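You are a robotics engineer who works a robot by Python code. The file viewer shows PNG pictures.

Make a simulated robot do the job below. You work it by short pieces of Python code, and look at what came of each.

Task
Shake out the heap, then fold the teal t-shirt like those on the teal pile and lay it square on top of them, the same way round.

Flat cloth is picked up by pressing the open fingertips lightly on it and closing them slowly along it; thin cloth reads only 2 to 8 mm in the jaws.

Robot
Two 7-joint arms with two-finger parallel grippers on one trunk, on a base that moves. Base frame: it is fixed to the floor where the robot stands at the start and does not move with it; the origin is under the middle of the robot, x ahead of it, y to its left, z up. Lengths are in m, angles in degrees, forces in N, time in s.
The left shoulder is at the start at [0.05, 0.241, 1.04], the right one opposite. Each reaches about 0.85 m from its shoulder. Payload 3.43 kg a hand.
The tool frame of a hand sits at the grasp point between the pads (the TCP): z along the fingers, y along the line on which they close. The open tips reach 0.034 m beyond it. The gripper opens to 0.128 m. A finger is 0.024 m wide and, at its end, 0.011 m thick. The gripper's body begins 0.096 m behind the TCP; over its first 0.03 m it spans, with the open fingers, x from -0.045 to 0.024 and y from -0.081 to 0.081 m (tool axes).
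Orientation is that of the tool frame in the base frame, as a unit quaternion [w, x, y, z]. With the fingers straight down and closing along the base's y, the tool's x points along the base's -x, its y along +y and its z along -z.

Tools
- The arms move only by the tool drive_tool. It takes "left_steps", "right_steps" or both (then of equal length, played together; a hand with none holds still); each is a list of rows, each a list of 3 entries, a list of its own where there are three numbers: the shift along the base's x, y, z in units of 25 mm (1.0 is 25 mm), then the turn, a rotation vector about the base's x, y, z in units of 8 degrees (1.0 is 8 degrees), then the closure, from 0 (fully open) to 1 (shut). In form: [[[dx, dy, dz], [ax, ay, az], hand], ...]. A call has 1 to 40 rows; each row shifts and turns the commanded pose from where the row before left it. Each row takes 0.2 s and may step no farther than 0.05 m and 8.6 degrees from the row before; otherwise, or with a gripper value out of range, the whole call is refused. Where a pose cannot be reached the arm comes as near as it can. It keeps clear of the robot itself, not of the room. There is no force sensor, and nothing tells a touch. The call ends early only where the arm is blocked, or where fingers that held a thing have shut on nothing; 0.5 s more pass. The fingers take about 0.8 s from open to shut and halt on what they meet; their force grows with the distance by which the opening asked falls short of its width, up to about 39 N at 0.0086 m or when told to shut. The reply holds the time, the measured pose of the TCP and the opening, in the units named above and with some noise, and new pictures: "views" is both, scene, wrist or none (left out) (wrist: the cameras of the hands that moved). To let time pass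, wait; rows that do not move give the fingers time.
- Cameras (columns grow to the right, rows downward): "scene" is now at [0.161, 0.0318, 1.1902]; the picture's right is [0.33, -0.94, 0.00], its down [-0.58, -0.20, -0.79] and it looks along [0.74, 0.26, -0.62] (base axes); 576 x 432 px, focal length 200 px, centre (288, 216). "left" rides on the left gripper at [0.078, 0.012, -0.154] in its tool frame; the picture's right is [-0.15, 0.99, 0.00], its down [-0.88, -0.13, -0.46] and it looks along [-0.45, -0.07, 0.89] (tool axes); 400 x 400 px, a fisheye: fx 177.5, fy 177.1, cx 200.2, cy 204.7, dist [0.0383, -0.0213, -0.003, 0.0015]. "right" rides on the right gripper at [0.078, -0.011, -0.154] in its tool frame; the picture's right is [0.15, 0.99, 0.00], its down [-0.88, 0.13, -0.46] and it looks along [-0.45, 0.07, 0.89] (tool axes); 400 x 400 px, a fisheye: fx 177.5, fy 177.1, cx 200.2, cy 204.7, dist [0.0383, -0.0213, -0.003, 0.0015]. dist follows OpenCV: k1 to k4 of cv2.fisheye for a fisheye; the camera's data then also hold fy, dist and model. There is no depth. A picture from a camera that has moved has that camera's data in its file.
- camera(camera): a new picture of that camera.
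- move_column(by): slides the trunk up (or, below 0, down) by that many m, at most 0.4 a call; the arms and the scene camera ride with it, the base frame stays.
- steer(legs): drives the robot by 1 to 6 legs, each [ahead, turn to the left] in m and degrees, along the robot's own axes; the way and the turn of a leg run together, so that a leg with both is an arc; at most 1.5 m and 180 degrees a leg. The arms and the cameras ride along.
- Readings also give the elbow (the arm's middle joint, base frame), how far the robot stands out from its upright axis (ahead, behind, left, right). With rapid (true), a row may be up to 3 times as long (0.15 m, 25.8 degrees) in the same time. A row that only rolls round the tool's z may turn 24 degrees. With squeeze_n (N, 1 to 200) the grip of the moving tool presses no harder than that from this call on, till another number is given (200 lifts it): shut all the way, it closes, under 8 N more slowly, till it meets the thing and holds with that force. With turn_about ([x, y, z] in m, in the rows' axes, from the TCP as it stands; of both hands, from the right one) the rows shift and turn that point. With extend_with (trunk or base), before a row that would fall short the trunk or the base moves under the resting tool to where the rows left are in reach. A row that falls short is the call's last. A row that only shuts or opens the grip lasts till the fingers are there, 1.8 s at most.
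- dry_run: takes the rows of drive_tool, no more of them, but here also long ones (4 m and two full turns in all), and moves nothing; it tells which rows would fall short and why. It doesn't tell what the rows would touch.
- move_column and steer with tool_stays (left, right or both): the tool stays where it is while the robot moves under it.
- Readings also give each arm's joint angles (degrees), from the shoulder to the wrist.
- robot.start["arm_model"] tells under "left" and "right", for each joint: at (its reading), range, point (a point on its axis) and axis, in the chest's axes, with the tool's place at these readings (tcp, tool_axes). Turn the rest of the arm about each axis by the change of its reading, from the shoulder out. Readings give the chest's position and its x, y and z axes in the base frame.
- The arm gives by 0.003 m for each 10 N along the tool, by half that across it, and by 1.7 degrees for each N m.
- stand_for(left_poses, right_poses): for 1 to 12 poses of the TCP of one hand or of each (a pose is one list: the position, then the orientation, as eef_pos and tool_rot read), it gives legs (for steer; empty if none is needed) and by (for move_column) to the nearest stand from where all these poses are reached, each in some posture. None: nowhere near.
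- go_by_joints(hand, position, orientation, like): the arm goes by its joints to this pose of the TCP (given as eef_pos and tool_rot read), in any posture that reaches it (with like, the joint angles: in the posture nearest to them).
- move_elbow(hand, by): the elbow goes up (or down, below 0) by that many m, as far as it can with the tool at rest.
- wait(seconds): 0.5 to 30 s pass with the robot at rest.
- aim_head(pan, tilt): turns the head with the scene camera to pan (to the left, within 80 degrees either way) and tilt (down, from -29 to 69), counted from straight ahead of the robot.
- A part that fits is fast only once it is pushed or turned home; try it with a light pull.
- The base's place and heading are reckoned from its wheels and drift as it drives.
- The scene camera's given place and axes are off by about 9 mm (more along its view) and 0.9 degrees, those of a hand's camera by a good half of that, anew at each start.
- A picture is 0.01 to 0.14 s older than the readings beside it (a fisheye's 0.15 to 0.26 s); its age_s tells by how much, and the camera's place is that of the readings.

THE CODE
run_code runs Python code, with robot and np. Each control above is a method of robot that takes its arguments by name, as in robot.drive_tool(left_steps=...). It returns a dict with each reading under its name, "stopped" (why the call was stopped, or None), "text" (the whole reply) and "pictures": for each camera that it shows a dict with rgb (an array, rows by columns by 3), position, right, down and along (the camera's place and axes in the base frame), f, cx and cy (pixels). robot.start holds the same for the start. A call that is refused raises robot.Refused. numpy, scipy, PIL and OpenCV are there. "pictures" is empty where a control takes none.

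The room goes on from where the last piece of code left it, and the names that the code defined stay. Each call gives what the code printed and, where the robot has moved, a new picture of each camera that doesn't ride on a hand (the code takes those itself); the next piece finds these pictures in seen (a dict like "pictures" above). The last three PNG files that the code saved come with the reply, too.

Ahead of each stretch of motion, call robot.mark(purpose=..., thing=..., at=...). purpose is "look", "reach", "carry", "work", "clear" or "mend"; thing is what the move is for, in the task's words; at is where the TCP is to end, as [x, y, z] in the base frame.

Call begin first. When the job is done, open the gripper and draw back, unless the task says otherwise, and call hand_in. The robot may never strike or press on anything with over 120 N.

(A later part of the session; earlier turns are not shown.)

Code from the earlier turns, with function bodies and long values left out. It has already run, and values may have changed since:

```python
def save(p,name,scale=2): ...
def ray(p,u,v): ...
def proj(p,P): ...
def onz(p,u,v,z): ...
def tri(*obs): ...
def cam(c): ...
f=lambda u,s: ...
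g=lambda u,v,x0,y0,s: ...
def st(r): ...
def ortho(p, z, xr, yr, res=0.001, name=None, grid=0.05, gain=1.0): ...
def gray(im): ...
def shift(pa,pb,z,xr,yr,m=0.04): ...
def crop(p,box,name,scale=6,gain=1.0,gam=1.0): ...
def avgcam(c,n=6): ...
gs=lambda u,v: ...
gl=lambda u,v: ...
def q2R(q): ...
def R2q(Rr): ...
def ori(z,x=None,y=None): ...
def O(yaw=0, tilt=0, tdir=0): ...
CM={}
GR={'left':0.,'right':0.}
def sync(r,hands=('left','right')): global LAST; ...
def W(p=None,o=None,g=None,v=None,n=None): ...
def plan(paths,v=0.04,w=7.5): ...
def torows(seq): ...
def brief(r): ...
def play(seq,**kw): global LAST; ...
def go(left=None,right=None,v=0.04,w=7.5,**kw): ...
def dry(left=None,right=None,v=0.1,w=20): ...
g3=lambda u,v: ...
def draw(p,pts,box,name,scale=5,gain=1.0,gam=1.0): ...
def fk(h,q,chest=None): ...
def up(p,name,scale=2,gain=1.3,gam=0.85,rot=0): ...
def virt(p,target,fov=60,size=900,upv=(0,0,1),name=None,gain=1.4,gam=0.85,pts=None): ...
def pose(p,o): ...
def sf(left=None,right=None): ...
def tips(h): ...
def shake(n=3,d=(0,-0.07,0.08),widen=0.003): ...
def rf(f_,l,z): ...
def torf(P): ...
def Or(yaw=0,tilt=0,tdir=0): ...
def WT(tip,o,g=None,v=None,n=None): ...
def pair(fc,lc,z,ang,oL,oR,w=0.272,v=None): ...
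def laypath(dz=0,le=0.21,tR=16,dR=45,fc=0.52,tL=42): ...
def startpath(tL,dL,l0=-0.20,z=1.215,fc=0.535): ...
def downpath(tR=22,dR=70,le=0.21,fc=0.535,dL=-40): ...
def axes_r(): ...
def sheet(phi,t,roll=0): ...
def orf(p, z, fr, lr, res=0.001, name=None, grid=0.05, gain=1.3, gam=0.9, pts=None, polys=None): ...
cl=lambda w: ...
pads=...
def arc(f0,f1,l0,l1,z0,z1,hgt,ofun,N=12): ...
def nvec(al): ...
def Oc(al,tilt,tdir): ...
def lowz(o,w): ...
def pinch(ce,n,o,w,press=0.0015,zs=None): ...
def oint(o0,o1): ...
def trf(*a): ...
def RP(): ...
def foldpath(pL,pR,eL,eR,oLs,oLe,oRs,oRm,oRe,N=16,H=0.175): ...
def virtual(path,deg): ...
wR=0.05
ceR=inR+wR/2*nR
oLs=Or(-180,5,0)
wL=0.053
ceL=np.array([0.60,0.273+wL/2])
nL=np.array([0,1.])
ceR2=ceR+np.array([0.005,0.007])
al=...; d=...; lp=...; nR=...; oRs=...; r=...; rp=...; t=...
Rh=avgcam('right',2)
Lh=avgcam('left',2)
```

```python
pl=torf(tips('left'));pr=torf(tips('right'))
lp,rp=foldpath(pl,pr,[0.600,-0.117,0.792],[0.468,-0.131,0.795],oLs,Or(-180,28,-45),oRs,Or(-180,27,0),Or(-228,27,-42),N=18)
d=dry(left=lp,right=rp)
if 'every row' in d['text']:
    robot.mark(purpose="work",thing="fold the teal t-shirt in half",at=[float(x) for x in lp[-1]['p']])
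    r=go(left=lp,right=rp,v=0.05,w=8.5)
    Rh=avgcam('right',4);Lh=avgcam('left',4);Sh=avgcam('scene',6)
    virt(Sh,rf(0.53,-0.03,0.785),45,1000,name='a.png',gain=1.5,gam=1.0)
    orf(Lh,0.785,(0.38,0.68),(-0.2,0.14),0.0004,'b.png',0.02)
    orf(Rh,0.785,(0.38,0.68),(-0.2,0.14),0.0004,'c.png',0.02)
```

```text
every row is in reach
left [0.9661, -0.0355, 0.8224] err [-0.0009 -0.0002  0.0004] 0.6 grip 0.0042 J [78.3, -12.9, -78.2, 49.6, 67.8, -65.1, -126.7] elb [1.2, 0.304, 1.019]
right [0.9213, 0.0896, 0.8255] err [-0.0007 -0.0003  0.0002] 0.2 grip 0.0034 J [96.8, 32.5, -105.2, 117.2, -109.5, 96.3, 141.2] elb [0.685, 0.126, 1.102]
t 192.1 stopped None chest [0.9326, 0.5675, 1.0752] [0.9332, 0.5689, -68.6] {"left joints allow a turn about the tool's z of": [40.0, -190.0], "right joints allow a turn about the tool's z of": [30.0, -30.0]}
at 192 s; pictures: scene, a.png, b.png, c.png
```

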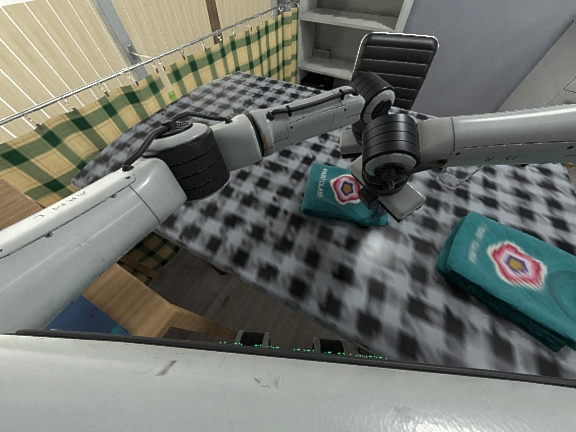

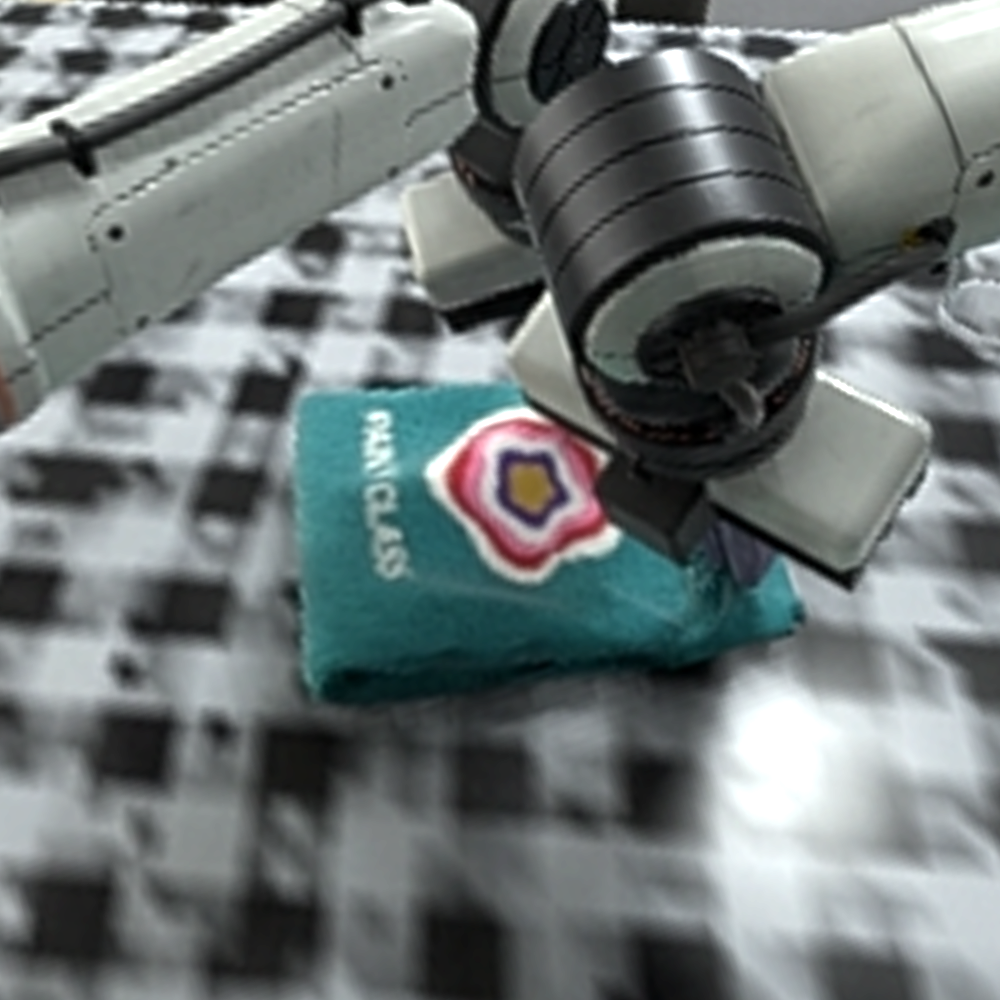

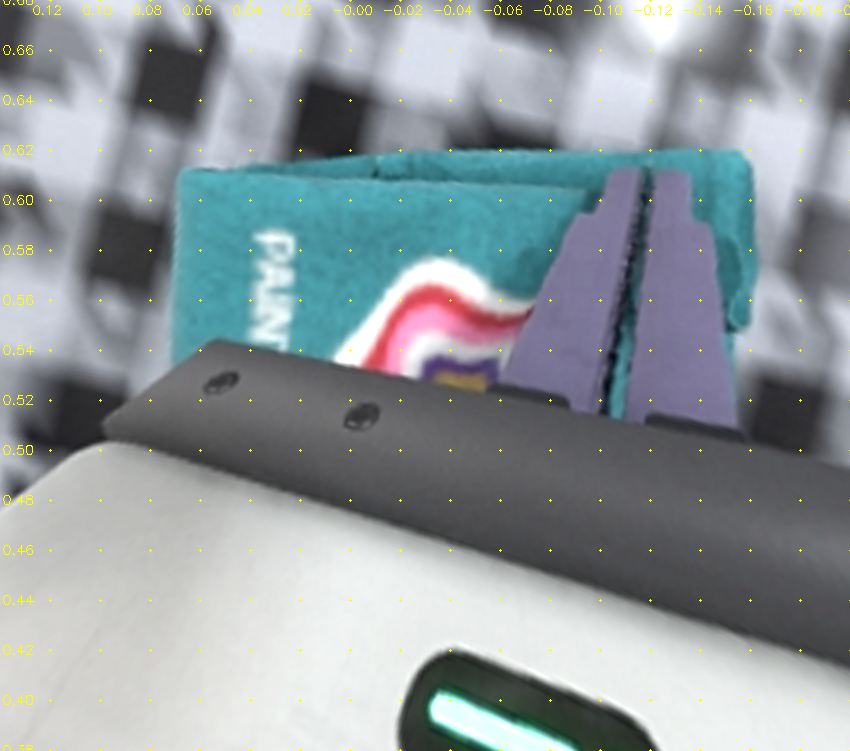

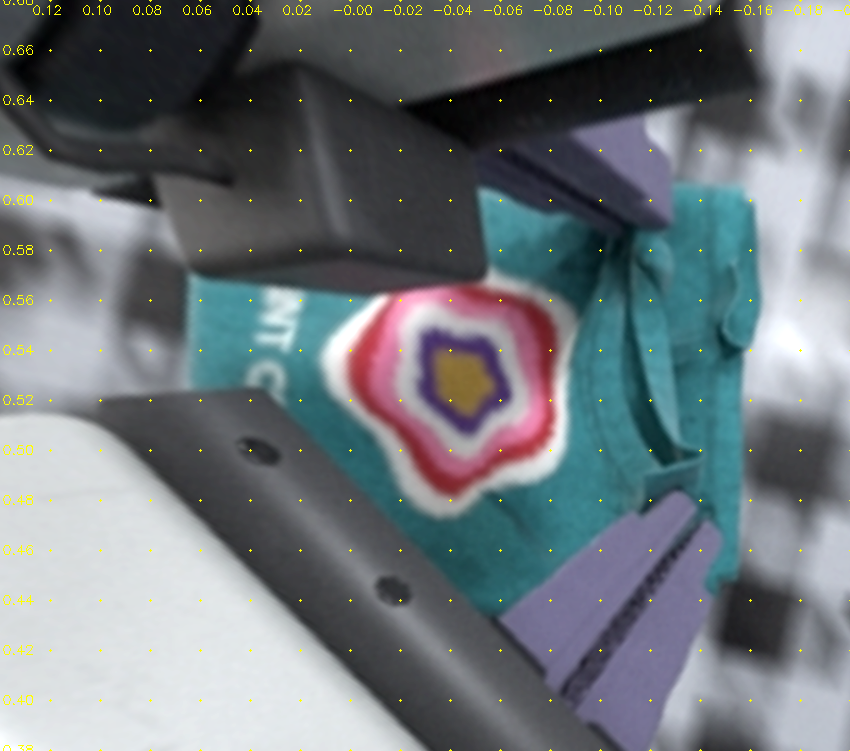

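```python
oL1=CM['left'][1]; oR1=CM['right'][1]
def lead(o,n):
    F,Lv,Z=axes_r(); y=o.apply([0,1,0]); return y if y@(n[0]*F+n[1]*Lv)>0 else -y
yL=lead(oL1,[0,-1]); yR=lead(oR1,nvec(222)); Z=np.array([0,0,1.])
aL=rf(0.607,-0.121,0.778); aR=rf(0.469,-0.135,0.781)
oL2=Or(-180,31,-47)
lp=[WT(aL,oL1,n=3),WT(aL+0.016*yL,oL1,cl(0.036),n=4),W(n=1),WT(aL+0.034*yL+0.008*Z,oL2,v=0.01),WT(rf(0.61,-0.13,0.83),oL2,v=0.025),WT(rf(0.58,-0.02,0.91),Or(-180,14,-20),cl(0.055))]
rp=[WT(aR,oR1,n=3),WT(aR+0.016*yR,oR1,cl(0.036),n=4),W(n=1),WT(aR+0.034*yR+0.012*Z,oR1,v=0.01),WT(rf(0.44,-0.165,0.83),oR1,v=0.025),WT(rf(0.47,-0.23,0.93),Or(-185,8,0),cl(0.055))]
d=dry(left=lp,right=rp)
if 'every row' in d['text']:
    robot.mark(purpose="clear",thing="folded teal t-shirt",at=[float(x) for x in lp[-1]['p']])
    r=go(left=lp,right=rp)
    Rh=avgcam('right',4);Lh=avgcam('left',4);Sh=avgcam('scene',6)
    virt(Sh,rf(0.53,-0.03,0.785),40,1000,name='a.png',gain=1.5,gam=1.0)
    orf(Lh,0.785,(0.38,0.68),(-0.2,0.14),0.0004,'b.png',0.02)
    orf(Rh,0.785,(0.38,0.68),(-0.24,0.10),0.0004,'c.png',0.02)
```

```text
every row is in reach
left [1.05, 0.0013, 0.9433] err [0.0007 0.0003 0.0003] 0.7 grip 0.0549 J [100.9, -8.2, -88.6, 50.2, 91.4, -84.0, -129.3] elb [1.225, 0.308, 1.134]
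right [0.817, 0.0564, 0.9646] err [-0.0006  0.0002  0.0009] 0.4 grip 0.0552 J [110.3, 62.4, -91.2, 112.2, -81.8, 97.3, 63.0] elb [0.534, 0.195, 1.131]
t 197.3 stopped None chest [0.9327, 0.5673, 1.0759] [0.9332, 0.5689, -68.6] {"left joints allow a turn about the tool's z of": [40.0, -300.0], "right joints allow a turn about the tool's z of": [110.0, -230.0]}
at 197 s; pictures: scene, a.png, b.png, c.png
```

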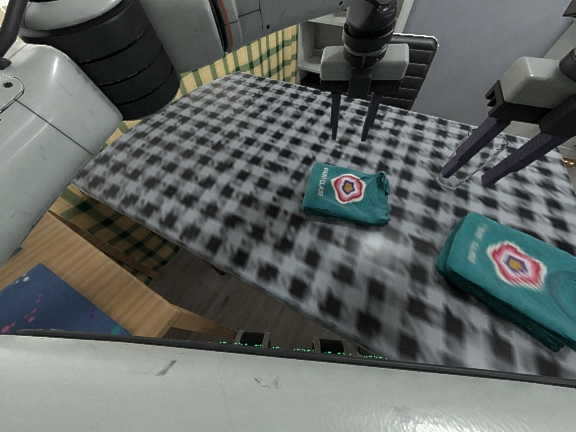

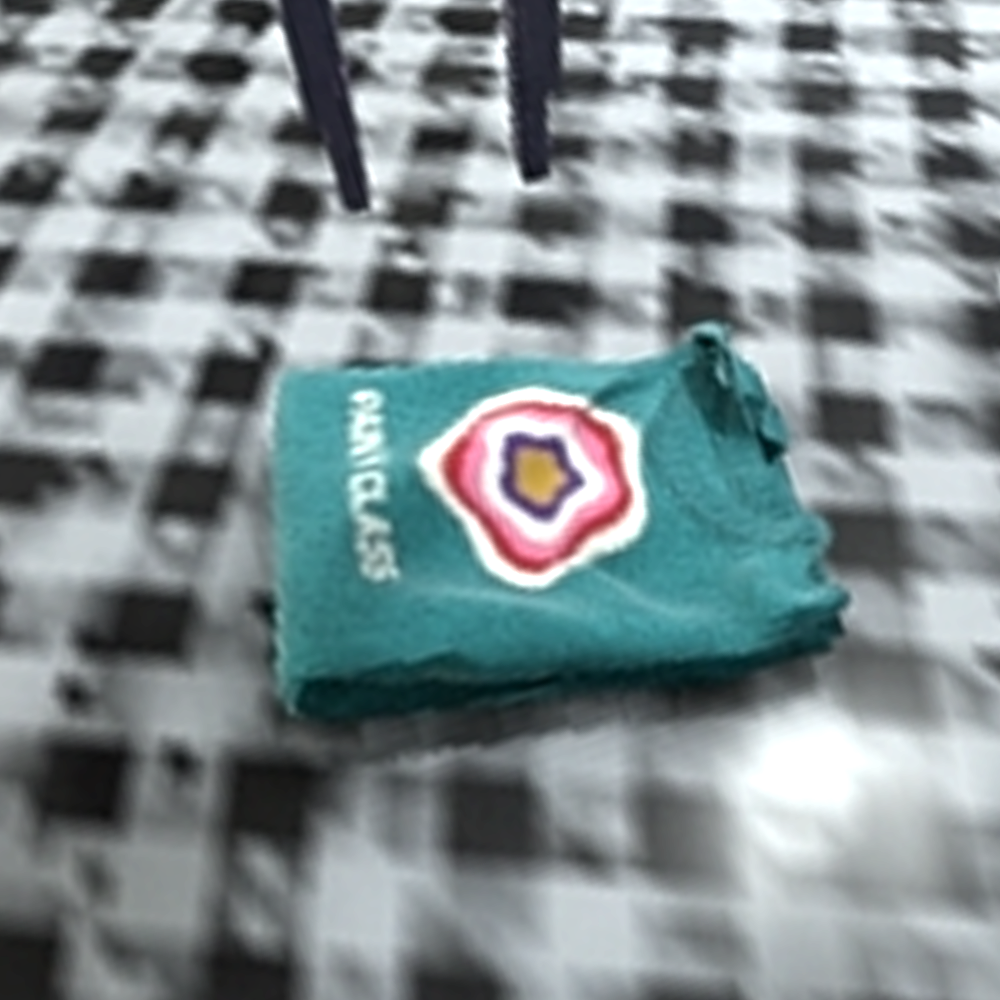

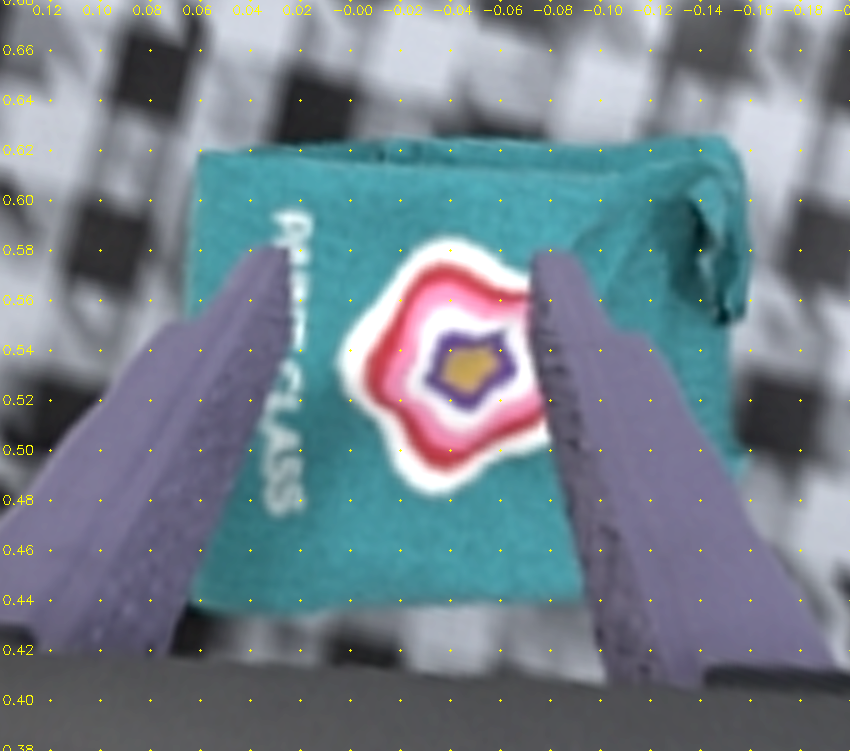

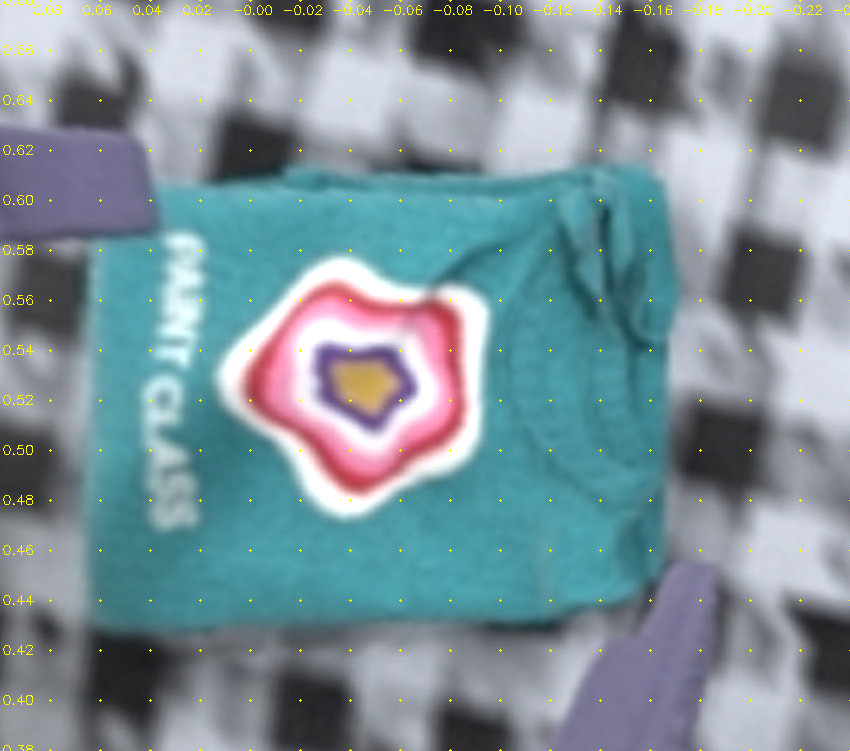

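```python
robot.mark(purpose="reach",thing="folded teal t-shirt",at=[float(x) for x in rf(0.458,-0.14,0.85)])
r=robot.steer(legs=[[0,-17]],tool_stays='both'); brief(r); sync(r)
def lean(yaw,tf,tl):
    # fingers lean tf degrees toward +f and tl toward +l
    return Or(yaw,np.hypot(tf,tl),np.degrees(np.arctan2(tl,tf)))
wL=0.055; wR=0.058
nL=nvec(-102); nR=nvec(-80)
oLp=lean(-12,6,8); oRp=lean(-170,-2,9)
ceL=np.array([0.459,-0.121])+wL/2*nL; ceR=np.array([0.596,-0.119])+wR/2*nR
lp=[WT(rf(0.50,-0.04,0.89),Or(-96,10,0),cl(wL)),WT(rf(*ceL,0.82),oLp)]
rp=[WT(rf(0.58,-0.23,0.89),Or(-178,5,60),cl(wR)),WT(rf(*ceR,0.82),oRp)]
d=dry(left=lp+pinch(ceL,nL,oLp,wL)[:4],right=rp+pinch(ceR,nR,oRp,wR)[:4])
```

```text
left [1.0498, 0.0013, 0.9432] err [0.0005 0.0003 0.0002] 0.5 grip 0.0549 J [101.9, 19.7, -90.4, 77.5, 89.6, -86.0, -113.3] elb [1.285, 0.252, 1.137]
right [0.8174, 0.0554, 0.9635] err [-0.0002 -0.0008 -0.0002] 0.4 grip 0.0552 J [107.1, 36.0, -91.2, 94.9, -81.9, 92.3, 55.7] elb [0.551, 0.235, 1.153]
t 200.8 stopped None chest [0.9326, 0.5673, 1.076] [0.9298, 0.5684, -85.5] {}
left hand would fall short: row 10, 11 (row 10: the arm would meet the other arm; short by 0.005 m and 3.0 degrees; the last pose is in reach with the trunk moved by 0.1 m; with extend_with the robot looks for a place from which the rows are in reach)
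right hand would fall short: row 10, 11 (row 10: the arm would meet the other arm; short by 0.01 m and 1.0 degrees; another posture of the arm reaches the last pose; with extend_with the robot looks for a place from which the rows are in reach)
at 201 s; pictures: scene
```

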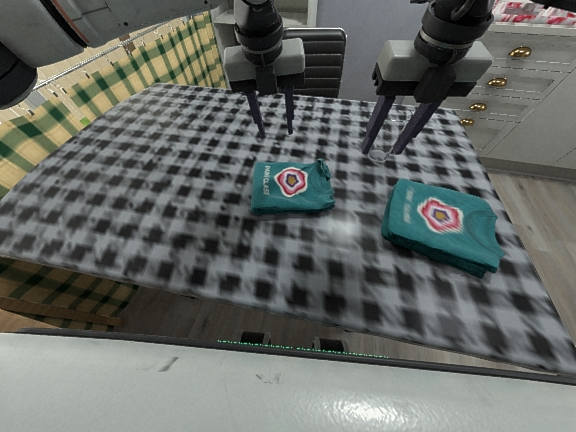

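```python
Sj=avgcam('scene',8);Rj=avgcam('right',6);Lj=avgcam('left',6)
orf(Sj,0.785,(0.38,0.68),(-0.22,0.12),0.0004,'a.png',0.02)
orf(Sj,0.808,(0.2,0.56),(-0.58,-0.2),0.0004,'b.png',0.02)
orf(Rj,0.808,(0.2,0.56),(-0.58,-0.2),0.0004,'c.png',0.02)
for tfL,tfR in [(12,-4),(16,-4),(16,-7),(20,-4)]:
    oLp=lean(-12,tfL,8); oRp=lean(-170,tfR,9)
    lp=[WT(rf(0.50,-0.04,0.89),Or(-96,10,0),cl(wL)),WT(rf(*ceL,0.82),oLp)]
    rp=[WT(rf(0.58,-0.23,0.89),Or(-178,5,60),cl(wR)),WT(rf(*ceR,0.82),oRp)]
    print(tfL,tfR); d=dry(left=lp+pinch(ceL,nL,oLp,wL)[:4],right=rp+pinch(ceR,nR,oRp,wR)[:4],v=0.05,w=10)
```

```text
12 -4
left hand would fall short: row 18 (row 18: the arm would meet the other arm; short by 0.016 m and 10.0 degrees; the last pose is in reach with the trunk moved by 0.05 m; with extend_with the robot looks for a place from which the rows are in reach)
right hand would fall short: row 18, 19, 20, 21, 22, 23, 24, 25, 26, 27, 28, 29, 30, 31 (row 18: the arm would meet the other arm; short by 0.012 m and 2.0 degrees; no clear posture reaches the last pose from here; it does with the base 0.1 m ahead and 0.0 to the left; it does with the tool turned by [-14.0, -6.0, -2.0] degrees about the base axes; with extend_with the robot looks for a place from which the rows are in reach)
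16 -4
left hand would fall short: row 18 (row 18: the arm would meet the other arm; short by 0.015 m and 9.0 degrees; another posture of the arm reaches the last pose; with extend_with the robot looks for a place from which the rows are in reach)
right hand would fall short: row 18, 19, 20, 21, 22, 23, 24, 25, 26, 27, 28, 29, 30, 31 (row 18: the arm would meet the other arm; short by 0.012 m and 2.0 degrees; no clear posture reaches the last pose from here; it does with the base 0.1 m ahead and 0.0 to the left; it does with the tool turned by [-14.0, -6.0, -2.0] degrees about the base axes; with extend_with the robot looks for a place from which the rows are in reach)
16 -7
left hand would fall short: row 17, 18 (row 17: the arm would meet the other arm; short by 0.004 m and 3.0 degrees; another posture of the arm reaches the last pose; with extend_with the robot looks for a place from which the rows are in reach)
right hand would fall short: row 17, 18, 19, 20, 21, 22, 23, 24, 25, 26, 27, 28, 29, 30, 31 (row 17: the arm is stretched; short by 0.013 m and 2.0 degrees; no clear posture reaches the last pose from here; it does with the base 0.1 m ahead and 0.0 to the left; it does with the tool turned by [-14.0, -6.0, -3.0] degrees about the base axes; with extend_with the robot looks for a place from which the rows are in reach)
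20 -4
left hand would fall short: row 18 (row 18: the arm would meet the other arm; short by 0.012 m and 8.0 degrees; another posture of the arm reaches the last pose; with extend_with the robot looks for a place from which the rows are in reach)
right hand would fall short: row 18, 19, 20, 21, 22, 23, 24, 25, 26, 27, 28, 29, 30, 31 (row 18: the arm would meet the other arm; short by 0.012 m and 2.0 degrees; no clear posture reaches the last pose from here; it does with the base 0.1 m ahead and 0.0 to the left; it does with the tool turned by [-14.0, -6.0, -2.0] degrees about the base axes; with extend_with the robot looks for a place from which the rows are in reach)
at 201 s; pictures: scene, a.png, b.png, c.png
```

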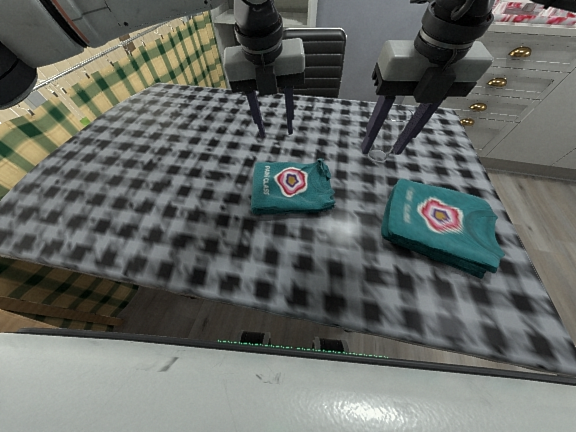

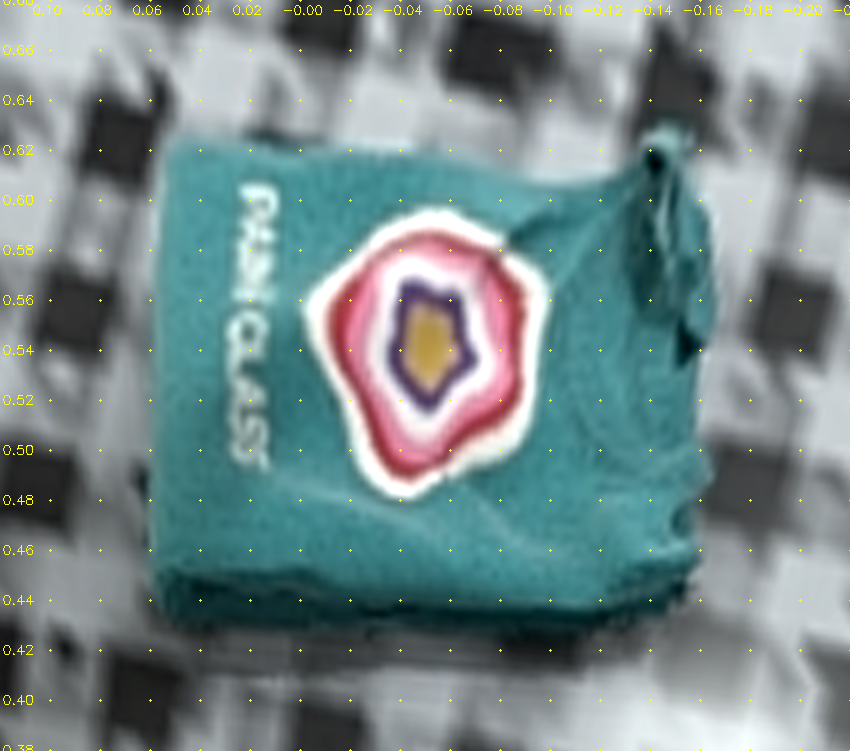

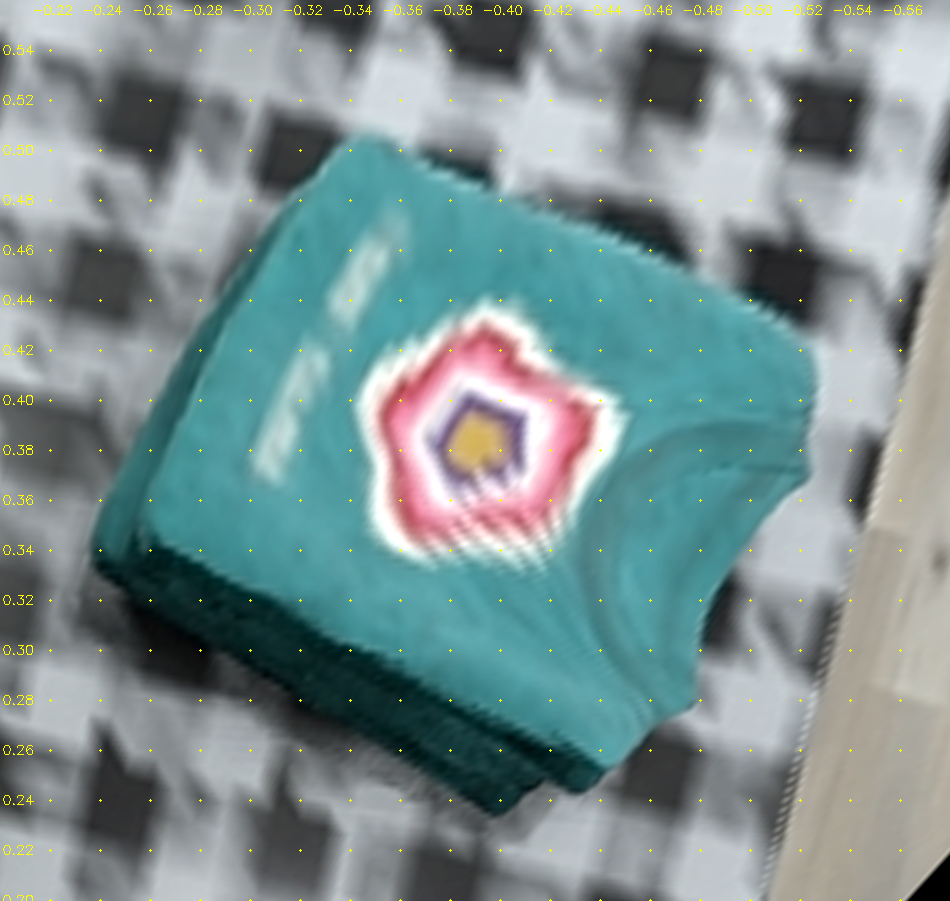

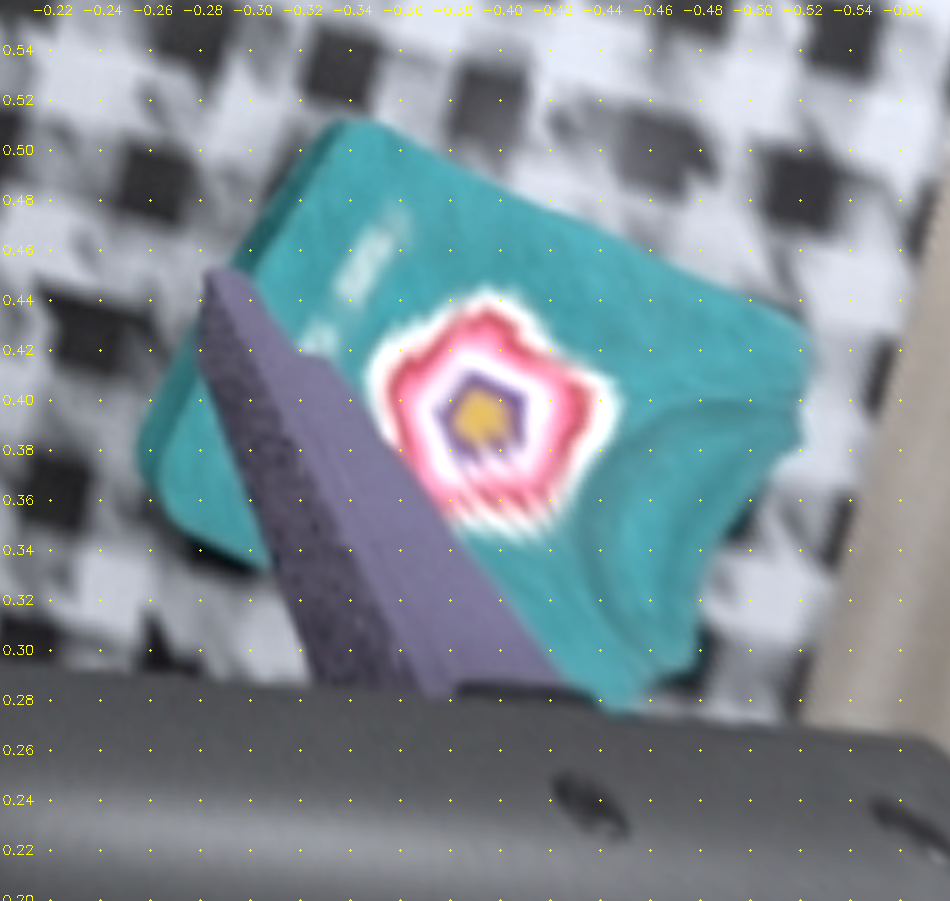

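```python
def cornerO(nang,yaw,inl,side):
    n=nvec(nang); t=np.array([-n[1],n[0]])
    if t[0]<0: t=-t
    v=-n*inl+t*side
    return lean(yaw,v[0],v[1])
def carryplan(aL,aR,sL,sR,inl=8):
    nL=nvec(-90-aL); nR=nvec(-90+aR)
    oLp=cornerO(-90-aL,-aL,inl,sL); oRp=cornerO(-90+aR,-180+aR,inl,sR)
    ceL=np.array([0.462,-0.124])+wL/2*nL; ceR=np.array([0.594,-0.122])+wR/2*nR
    return nL,nR,oLp,oRp,ceL,ceR
for aL,aR,sL,sR in [(30,30,15,12),(30,30,20,16),(40,35,16,14),(40,35,22,14),(25,20,22,10)]:
    nL,nR,oLp,oRp,ceL,ceR=carryplan(aL,aR,sL,sR)
    lp=[WT(rf(0.50,-0.04,0.89),Or(-105,14,-20),cl(wL)),WT(rf(*ceL,0.82),oLp)]
    rp=[WT(rf(0.58,-0.21,0.89),Or(-170,10,50),cl(wR)),WT(rf(*ceR,0.82),oRp)]
    print(aL,aR,sL,sR); d=dry(left=lp+pinch(ceL,nL,oLp,wL)[:4],right=rp+pinch(ceR,nR,oRp,wR)[:4],v=0.05,w=10)
```

```text
30 30 15 12
every row is in reach
30 30 20 16
every row is in reach
40 35 16 14
every row is in reach
40 35 22 14
every row is in reach
25 20 22 10
every row is in reach
at 201 s; pictures: scene
```

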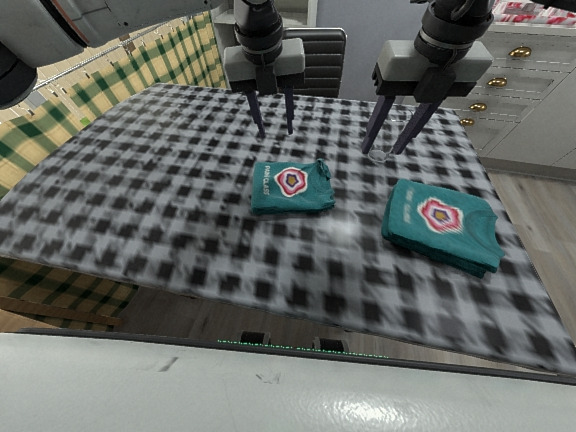

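```python
nL,nR,oLp,oRp,ceL,ceR=carryplan(30,30,15,12)
lp=[WT(rf(0.50,-0.04,0.89),Or(-105,14,-20),cl(wL)),WT(rf(*ceL,0.825),oLp)]
rp=[WT(rf(0.58,-0.21,0.89),Or(-170,10,50),cl(wR)),WT(rf(*ceR,0.825),oRp)]
robot.mark(purpose="reach",thing="folded teal t-shirt",at=[float(x) for x in rf(*ceL,0.80)])
r=go(left=lp,right=rp,v=0.04,w=8.4)
Li=avgcam('left',4);Ri=avgcam('right',4)
orf(Li,0.778,(0.39,0.59),(-0.21,-0.01),0.00025,'a.png',0.02,gain=1.6,gam=1.1,polys=pads('left'))
orf(Ri,0.778,(0.48,0.68),(-0.21,-0.01),0.00025,'b.png',0.02,gain=1.6,gam=1.1,polys=pads('right'))
virt(Li,rf(0.53,-0.13,0.785),70,900,name='c.png');
```

```text
left [0.8914, 0.1017, 0.8578] err [-0.0003  0.0003  0.0003] 0.3 grip 0.0549 J [96.4, -1.9, -94.9, 86.0, 79.6, -87.0, 67.4] elb [1.171, 0.228, 1.105]
right [0.9225, -0.0627, 0.8583] err [-0.0005 -0.0005  0.0004] 0.2 grip 0.0582 J [90.8, 11.0, -88.4, 47.9, -82.0, 80.2, -2.5] elb [0.681, 0.188, 1.077]
t 205.1 stopped None chest [0.9326, 0.5672, 1.0722] [0.9298, 0.5684, -85.5] {"left joints allow a turn about the tool's z of": [240.0, -120.0], "right joints allow a turn about the tool's z of": [170.0, -170.0]}
at 205 s; pictures: scene, a.png, b.png, c.png
```

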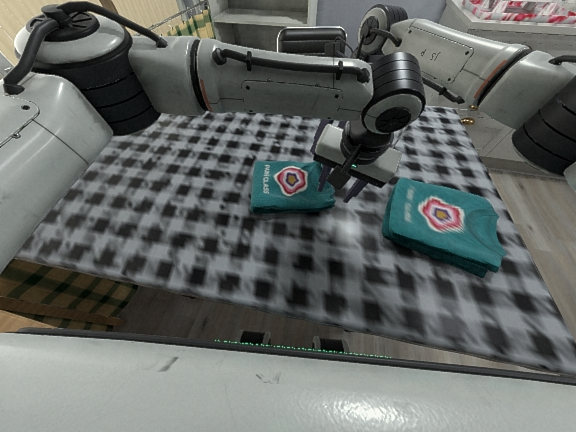

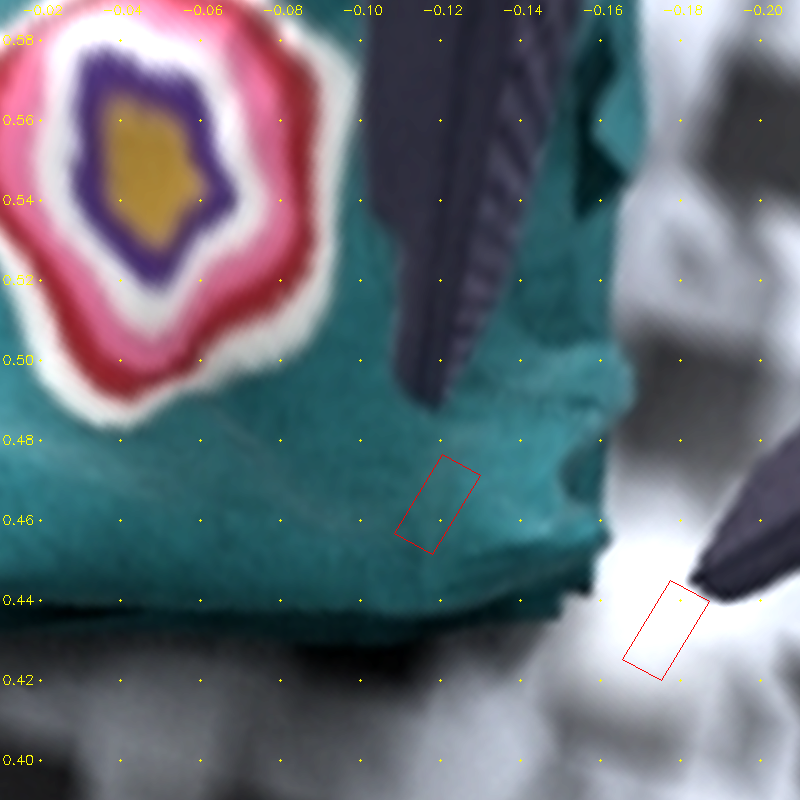

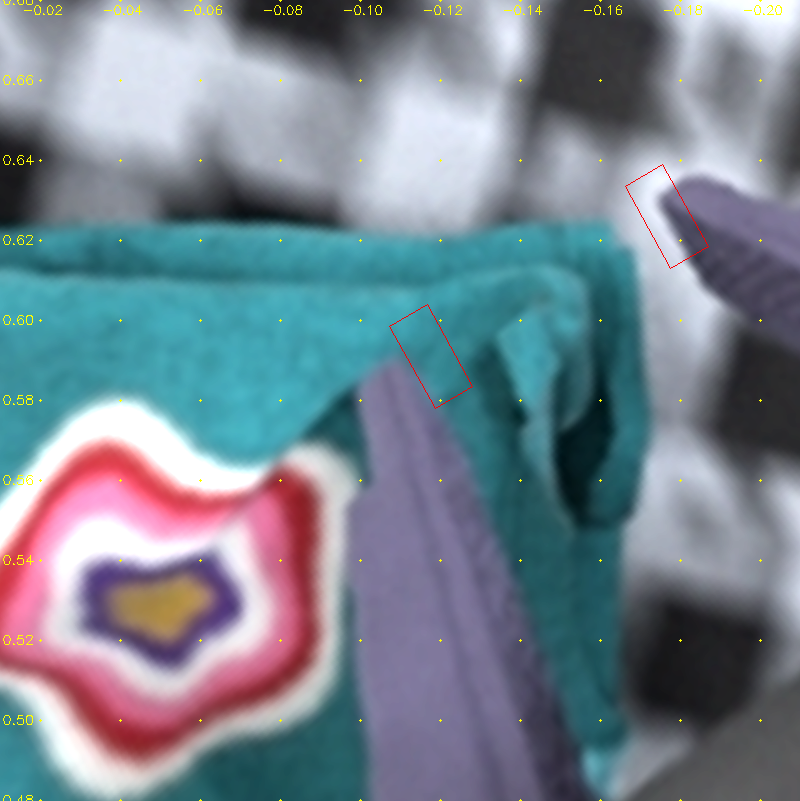

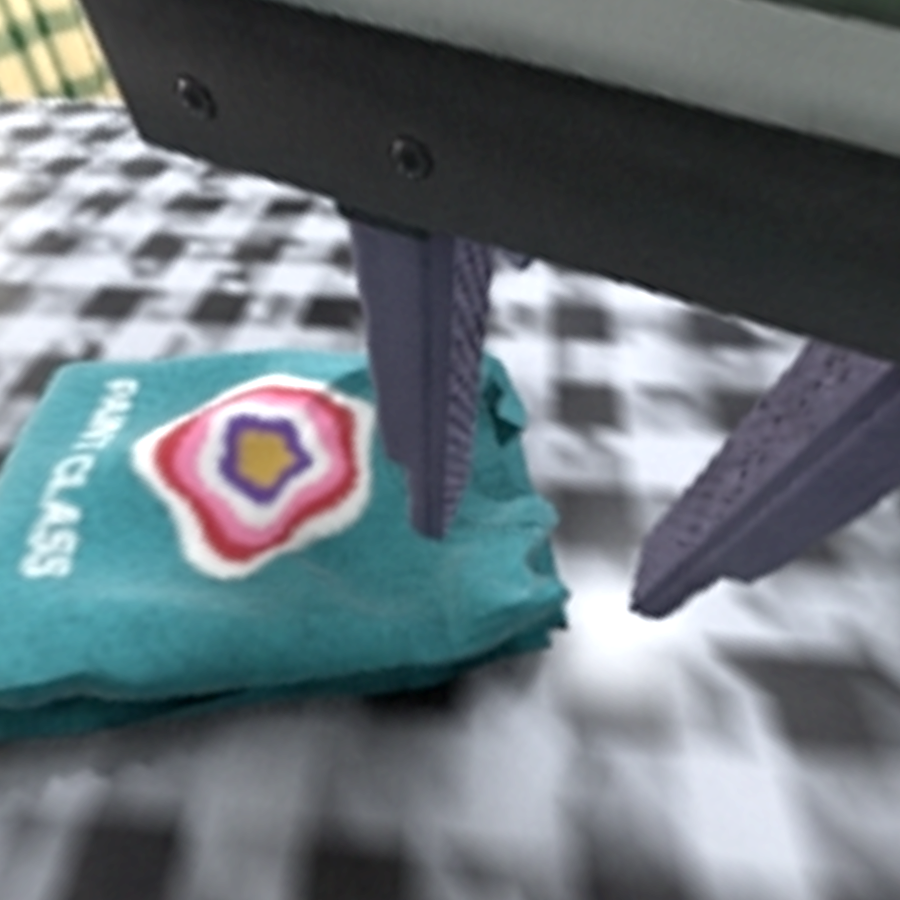

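```python
ceL2=ceL+np.array([0.004,-0.006]); ceR2=ceR+np.array([0.004,-0.009])
lp=pinch(ceL2,nL,oLp,wL,0.002); rp=pinch(ceR2,nR,oRp,wR,0.002)
d=dry(left=lp[:4],right=rp[:4],v=0.02)
if 'every row' in d['text']:
    r=go(left=lp,right=rp)
    print(torf(tips('left')),torf(tips('right')))
    Rh=avgcam('right',3);Lh=avgcam('left',3);Sh=avgcam('scene',4)
    crop(Lh,(130,110,270,250),'a.png',6,1.5);crop(Rh,(130,110,270,250),'b.png',6,1.3)
    virt(Sh,rf(0.53,-0.06,0.785),36,900,name='c.png',gain=1.6,gam=1.0);
```

```text
every row is in reach
left [0.9095, 0.0898, 0.8062] err [-0.0007  0.0002  0.0009] 0.1 grip 0.0064 J [89.9, 0.5, -99.1, 85.6, 73.4, -81.9, 66.4] elb [1.185, 0.226, 1.079]
right [0.9328, -0.0501, 0.8061] err [-0.0008  0.0001  0.0006] 0.3 grip 0.0076 J [85.3, 11.6, -90.6, 52.1, -85.1, 73.6, 0.5] elb [0.678, 0.189, 1.057]
t 213.4 stopped None chest [0.9325, 0.5675, 1.0824] [0.9298, 0.5684, -85.5] {"left joints allow a turn about the tool's z of": [240.0, -110.0], "right joints allow a turn about the tool's z of": [170.0, -170.0]}
[ 0.4639965  -0.13258113  0.77276366] [ 0.59929856 -0.13400549  0.77260515]
at 215 s; pictures: scene, a.png, b.png, c.png
```

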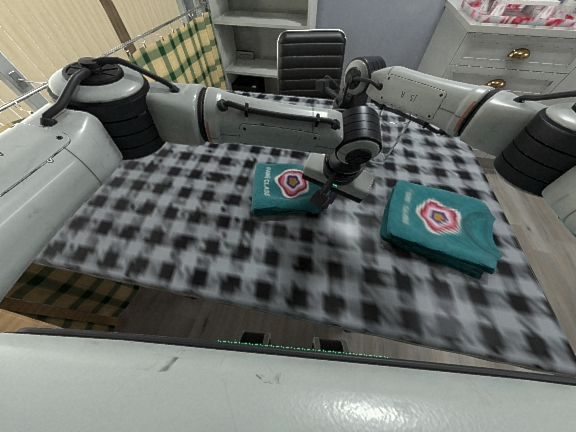

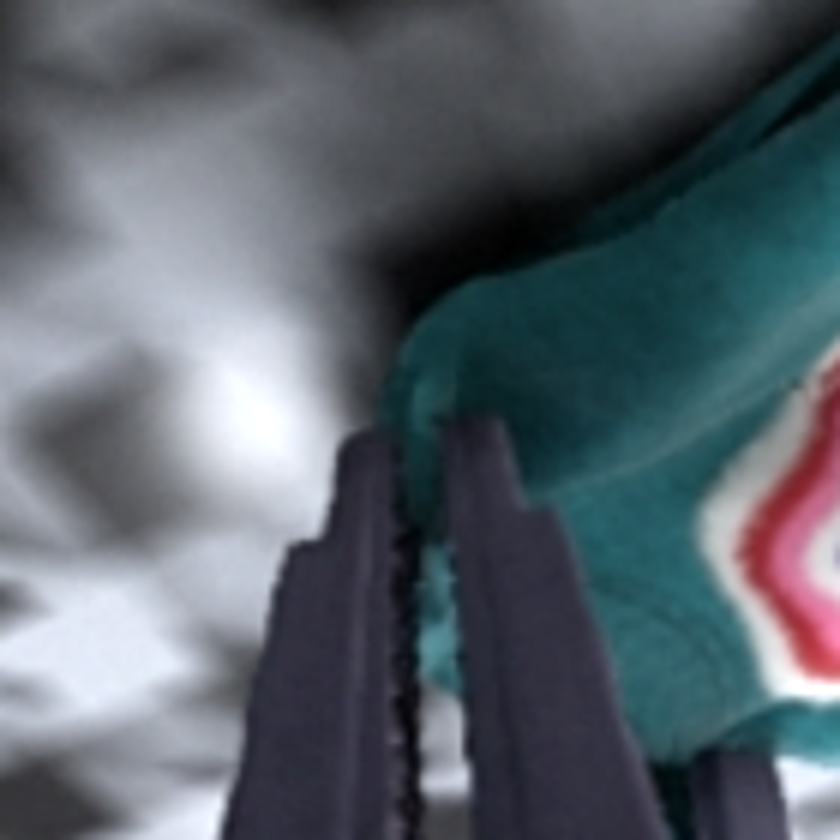

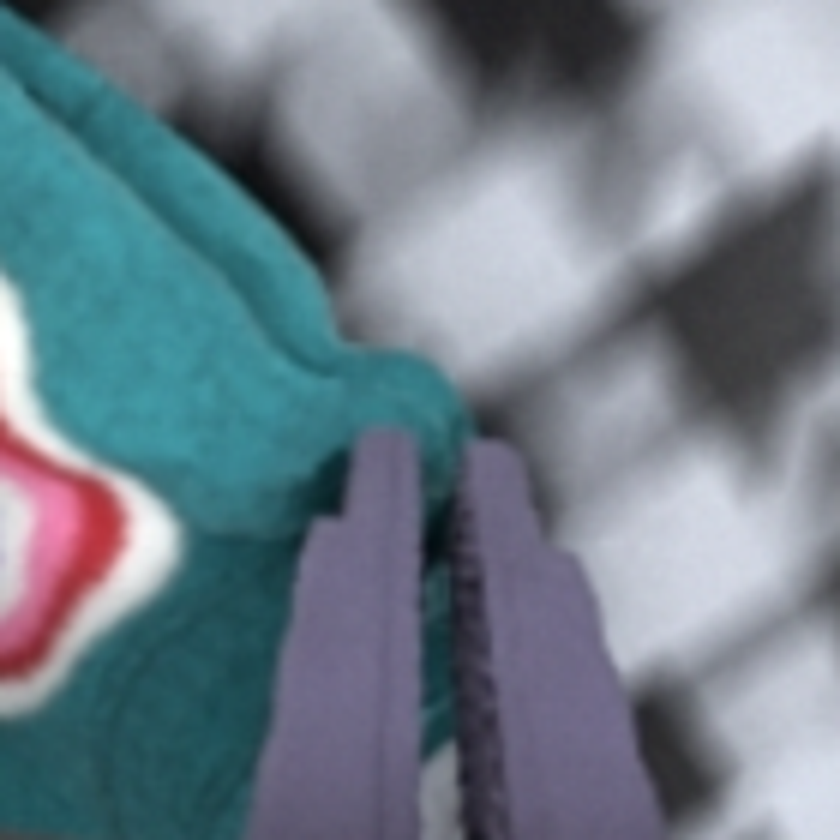

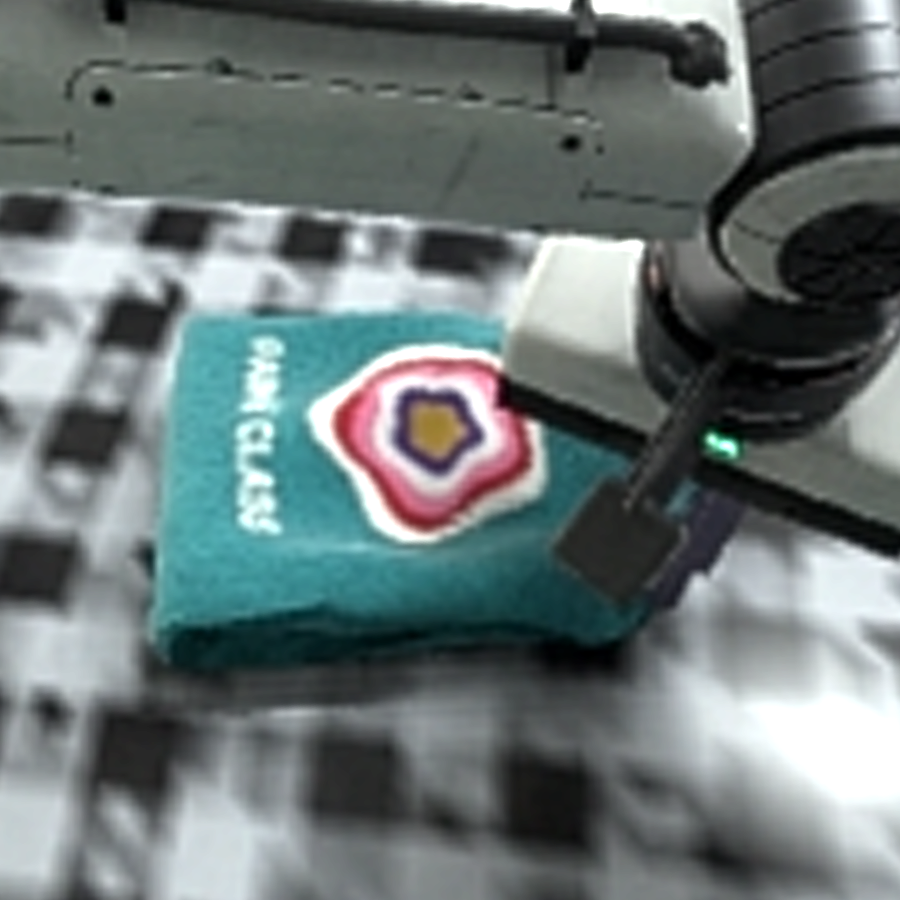

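```python
PL0=torf(tips('left'));PR0=torf(tips('right'))
def both(dl,z,oL,oR,v=None): return WT(rf(PL0[0],PL0[1]+dl,z),oL,v=v),WT(rf(PR0[0],PR0[1]+dl,z),oR,v=v)
oLh=lean(-30,22,-6); oRh=lean(-150,13,11)
k1=[both(0.004,0.80,oLp,oRp,0.016),both(0.02,0.86,oint(oLp,oLh)(0.4),oint(oRp,oRh)(0.4),0.03)]
k2=[both(0.05,0.94,oint(oLp,oLh)(0.8),oint(oRp,oRh)(0.8),0.03),both(0.06,1.03,oLh,oRh,0.03)]
d=dry(left=[k[0] for k in k1+k2],right=[k[1] for k in k1+k2],v=0.03)
if 'every row' in d['text']:
    robot.mark(purpose="carry",thing="folded teal t-shirt, onto the teal pile",at=[0.57,0.195,0.86])
    r=go(left=[k[0] for k in k1],right=[k[1] for k in k1])
    Rh=avgcam('right',2);Lh=avgcam('left',2);Sh=avgcam('scene',4)
    up(Lh,'a.png');up(Rh,'b.png')
    virt(Sh,rf(0.53,-0.06,0.81),42,900,name='c.png',gain=1.6,gam=1.0);
```

```text
every row is in reach
left [0.9304, 0.0956, 0.8927] err [-0.0002  0.      0.0006] 0.3 grip 0.0062 J [98.4, 6.9, -92.7, 94.2, 79.1, -87.0, 66.3] elb [1.219, 0.232, 1.125]
right [0.9527, -0.0432, 0.8934] err [-0.0005  0.0008  0.0006] 0.3 grip 0.0076 J [93.7, 11.4, -88.5, 57.1, -84.2, 79.2, 6.9] elb [0.679, 0.189, 1.101]
t 217.1 stopped None chest [0.9324, 0.5672, 1.0804] [0.9298, 0.5684, -85.5] {"left joints allow a turn about the tool's z of": [240.0, -120.0], "right joints allow a turn about the tool's z of": [170.0, -170.0]}
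at 218 s; pictures: scene, a.png, b.png, c.png
```

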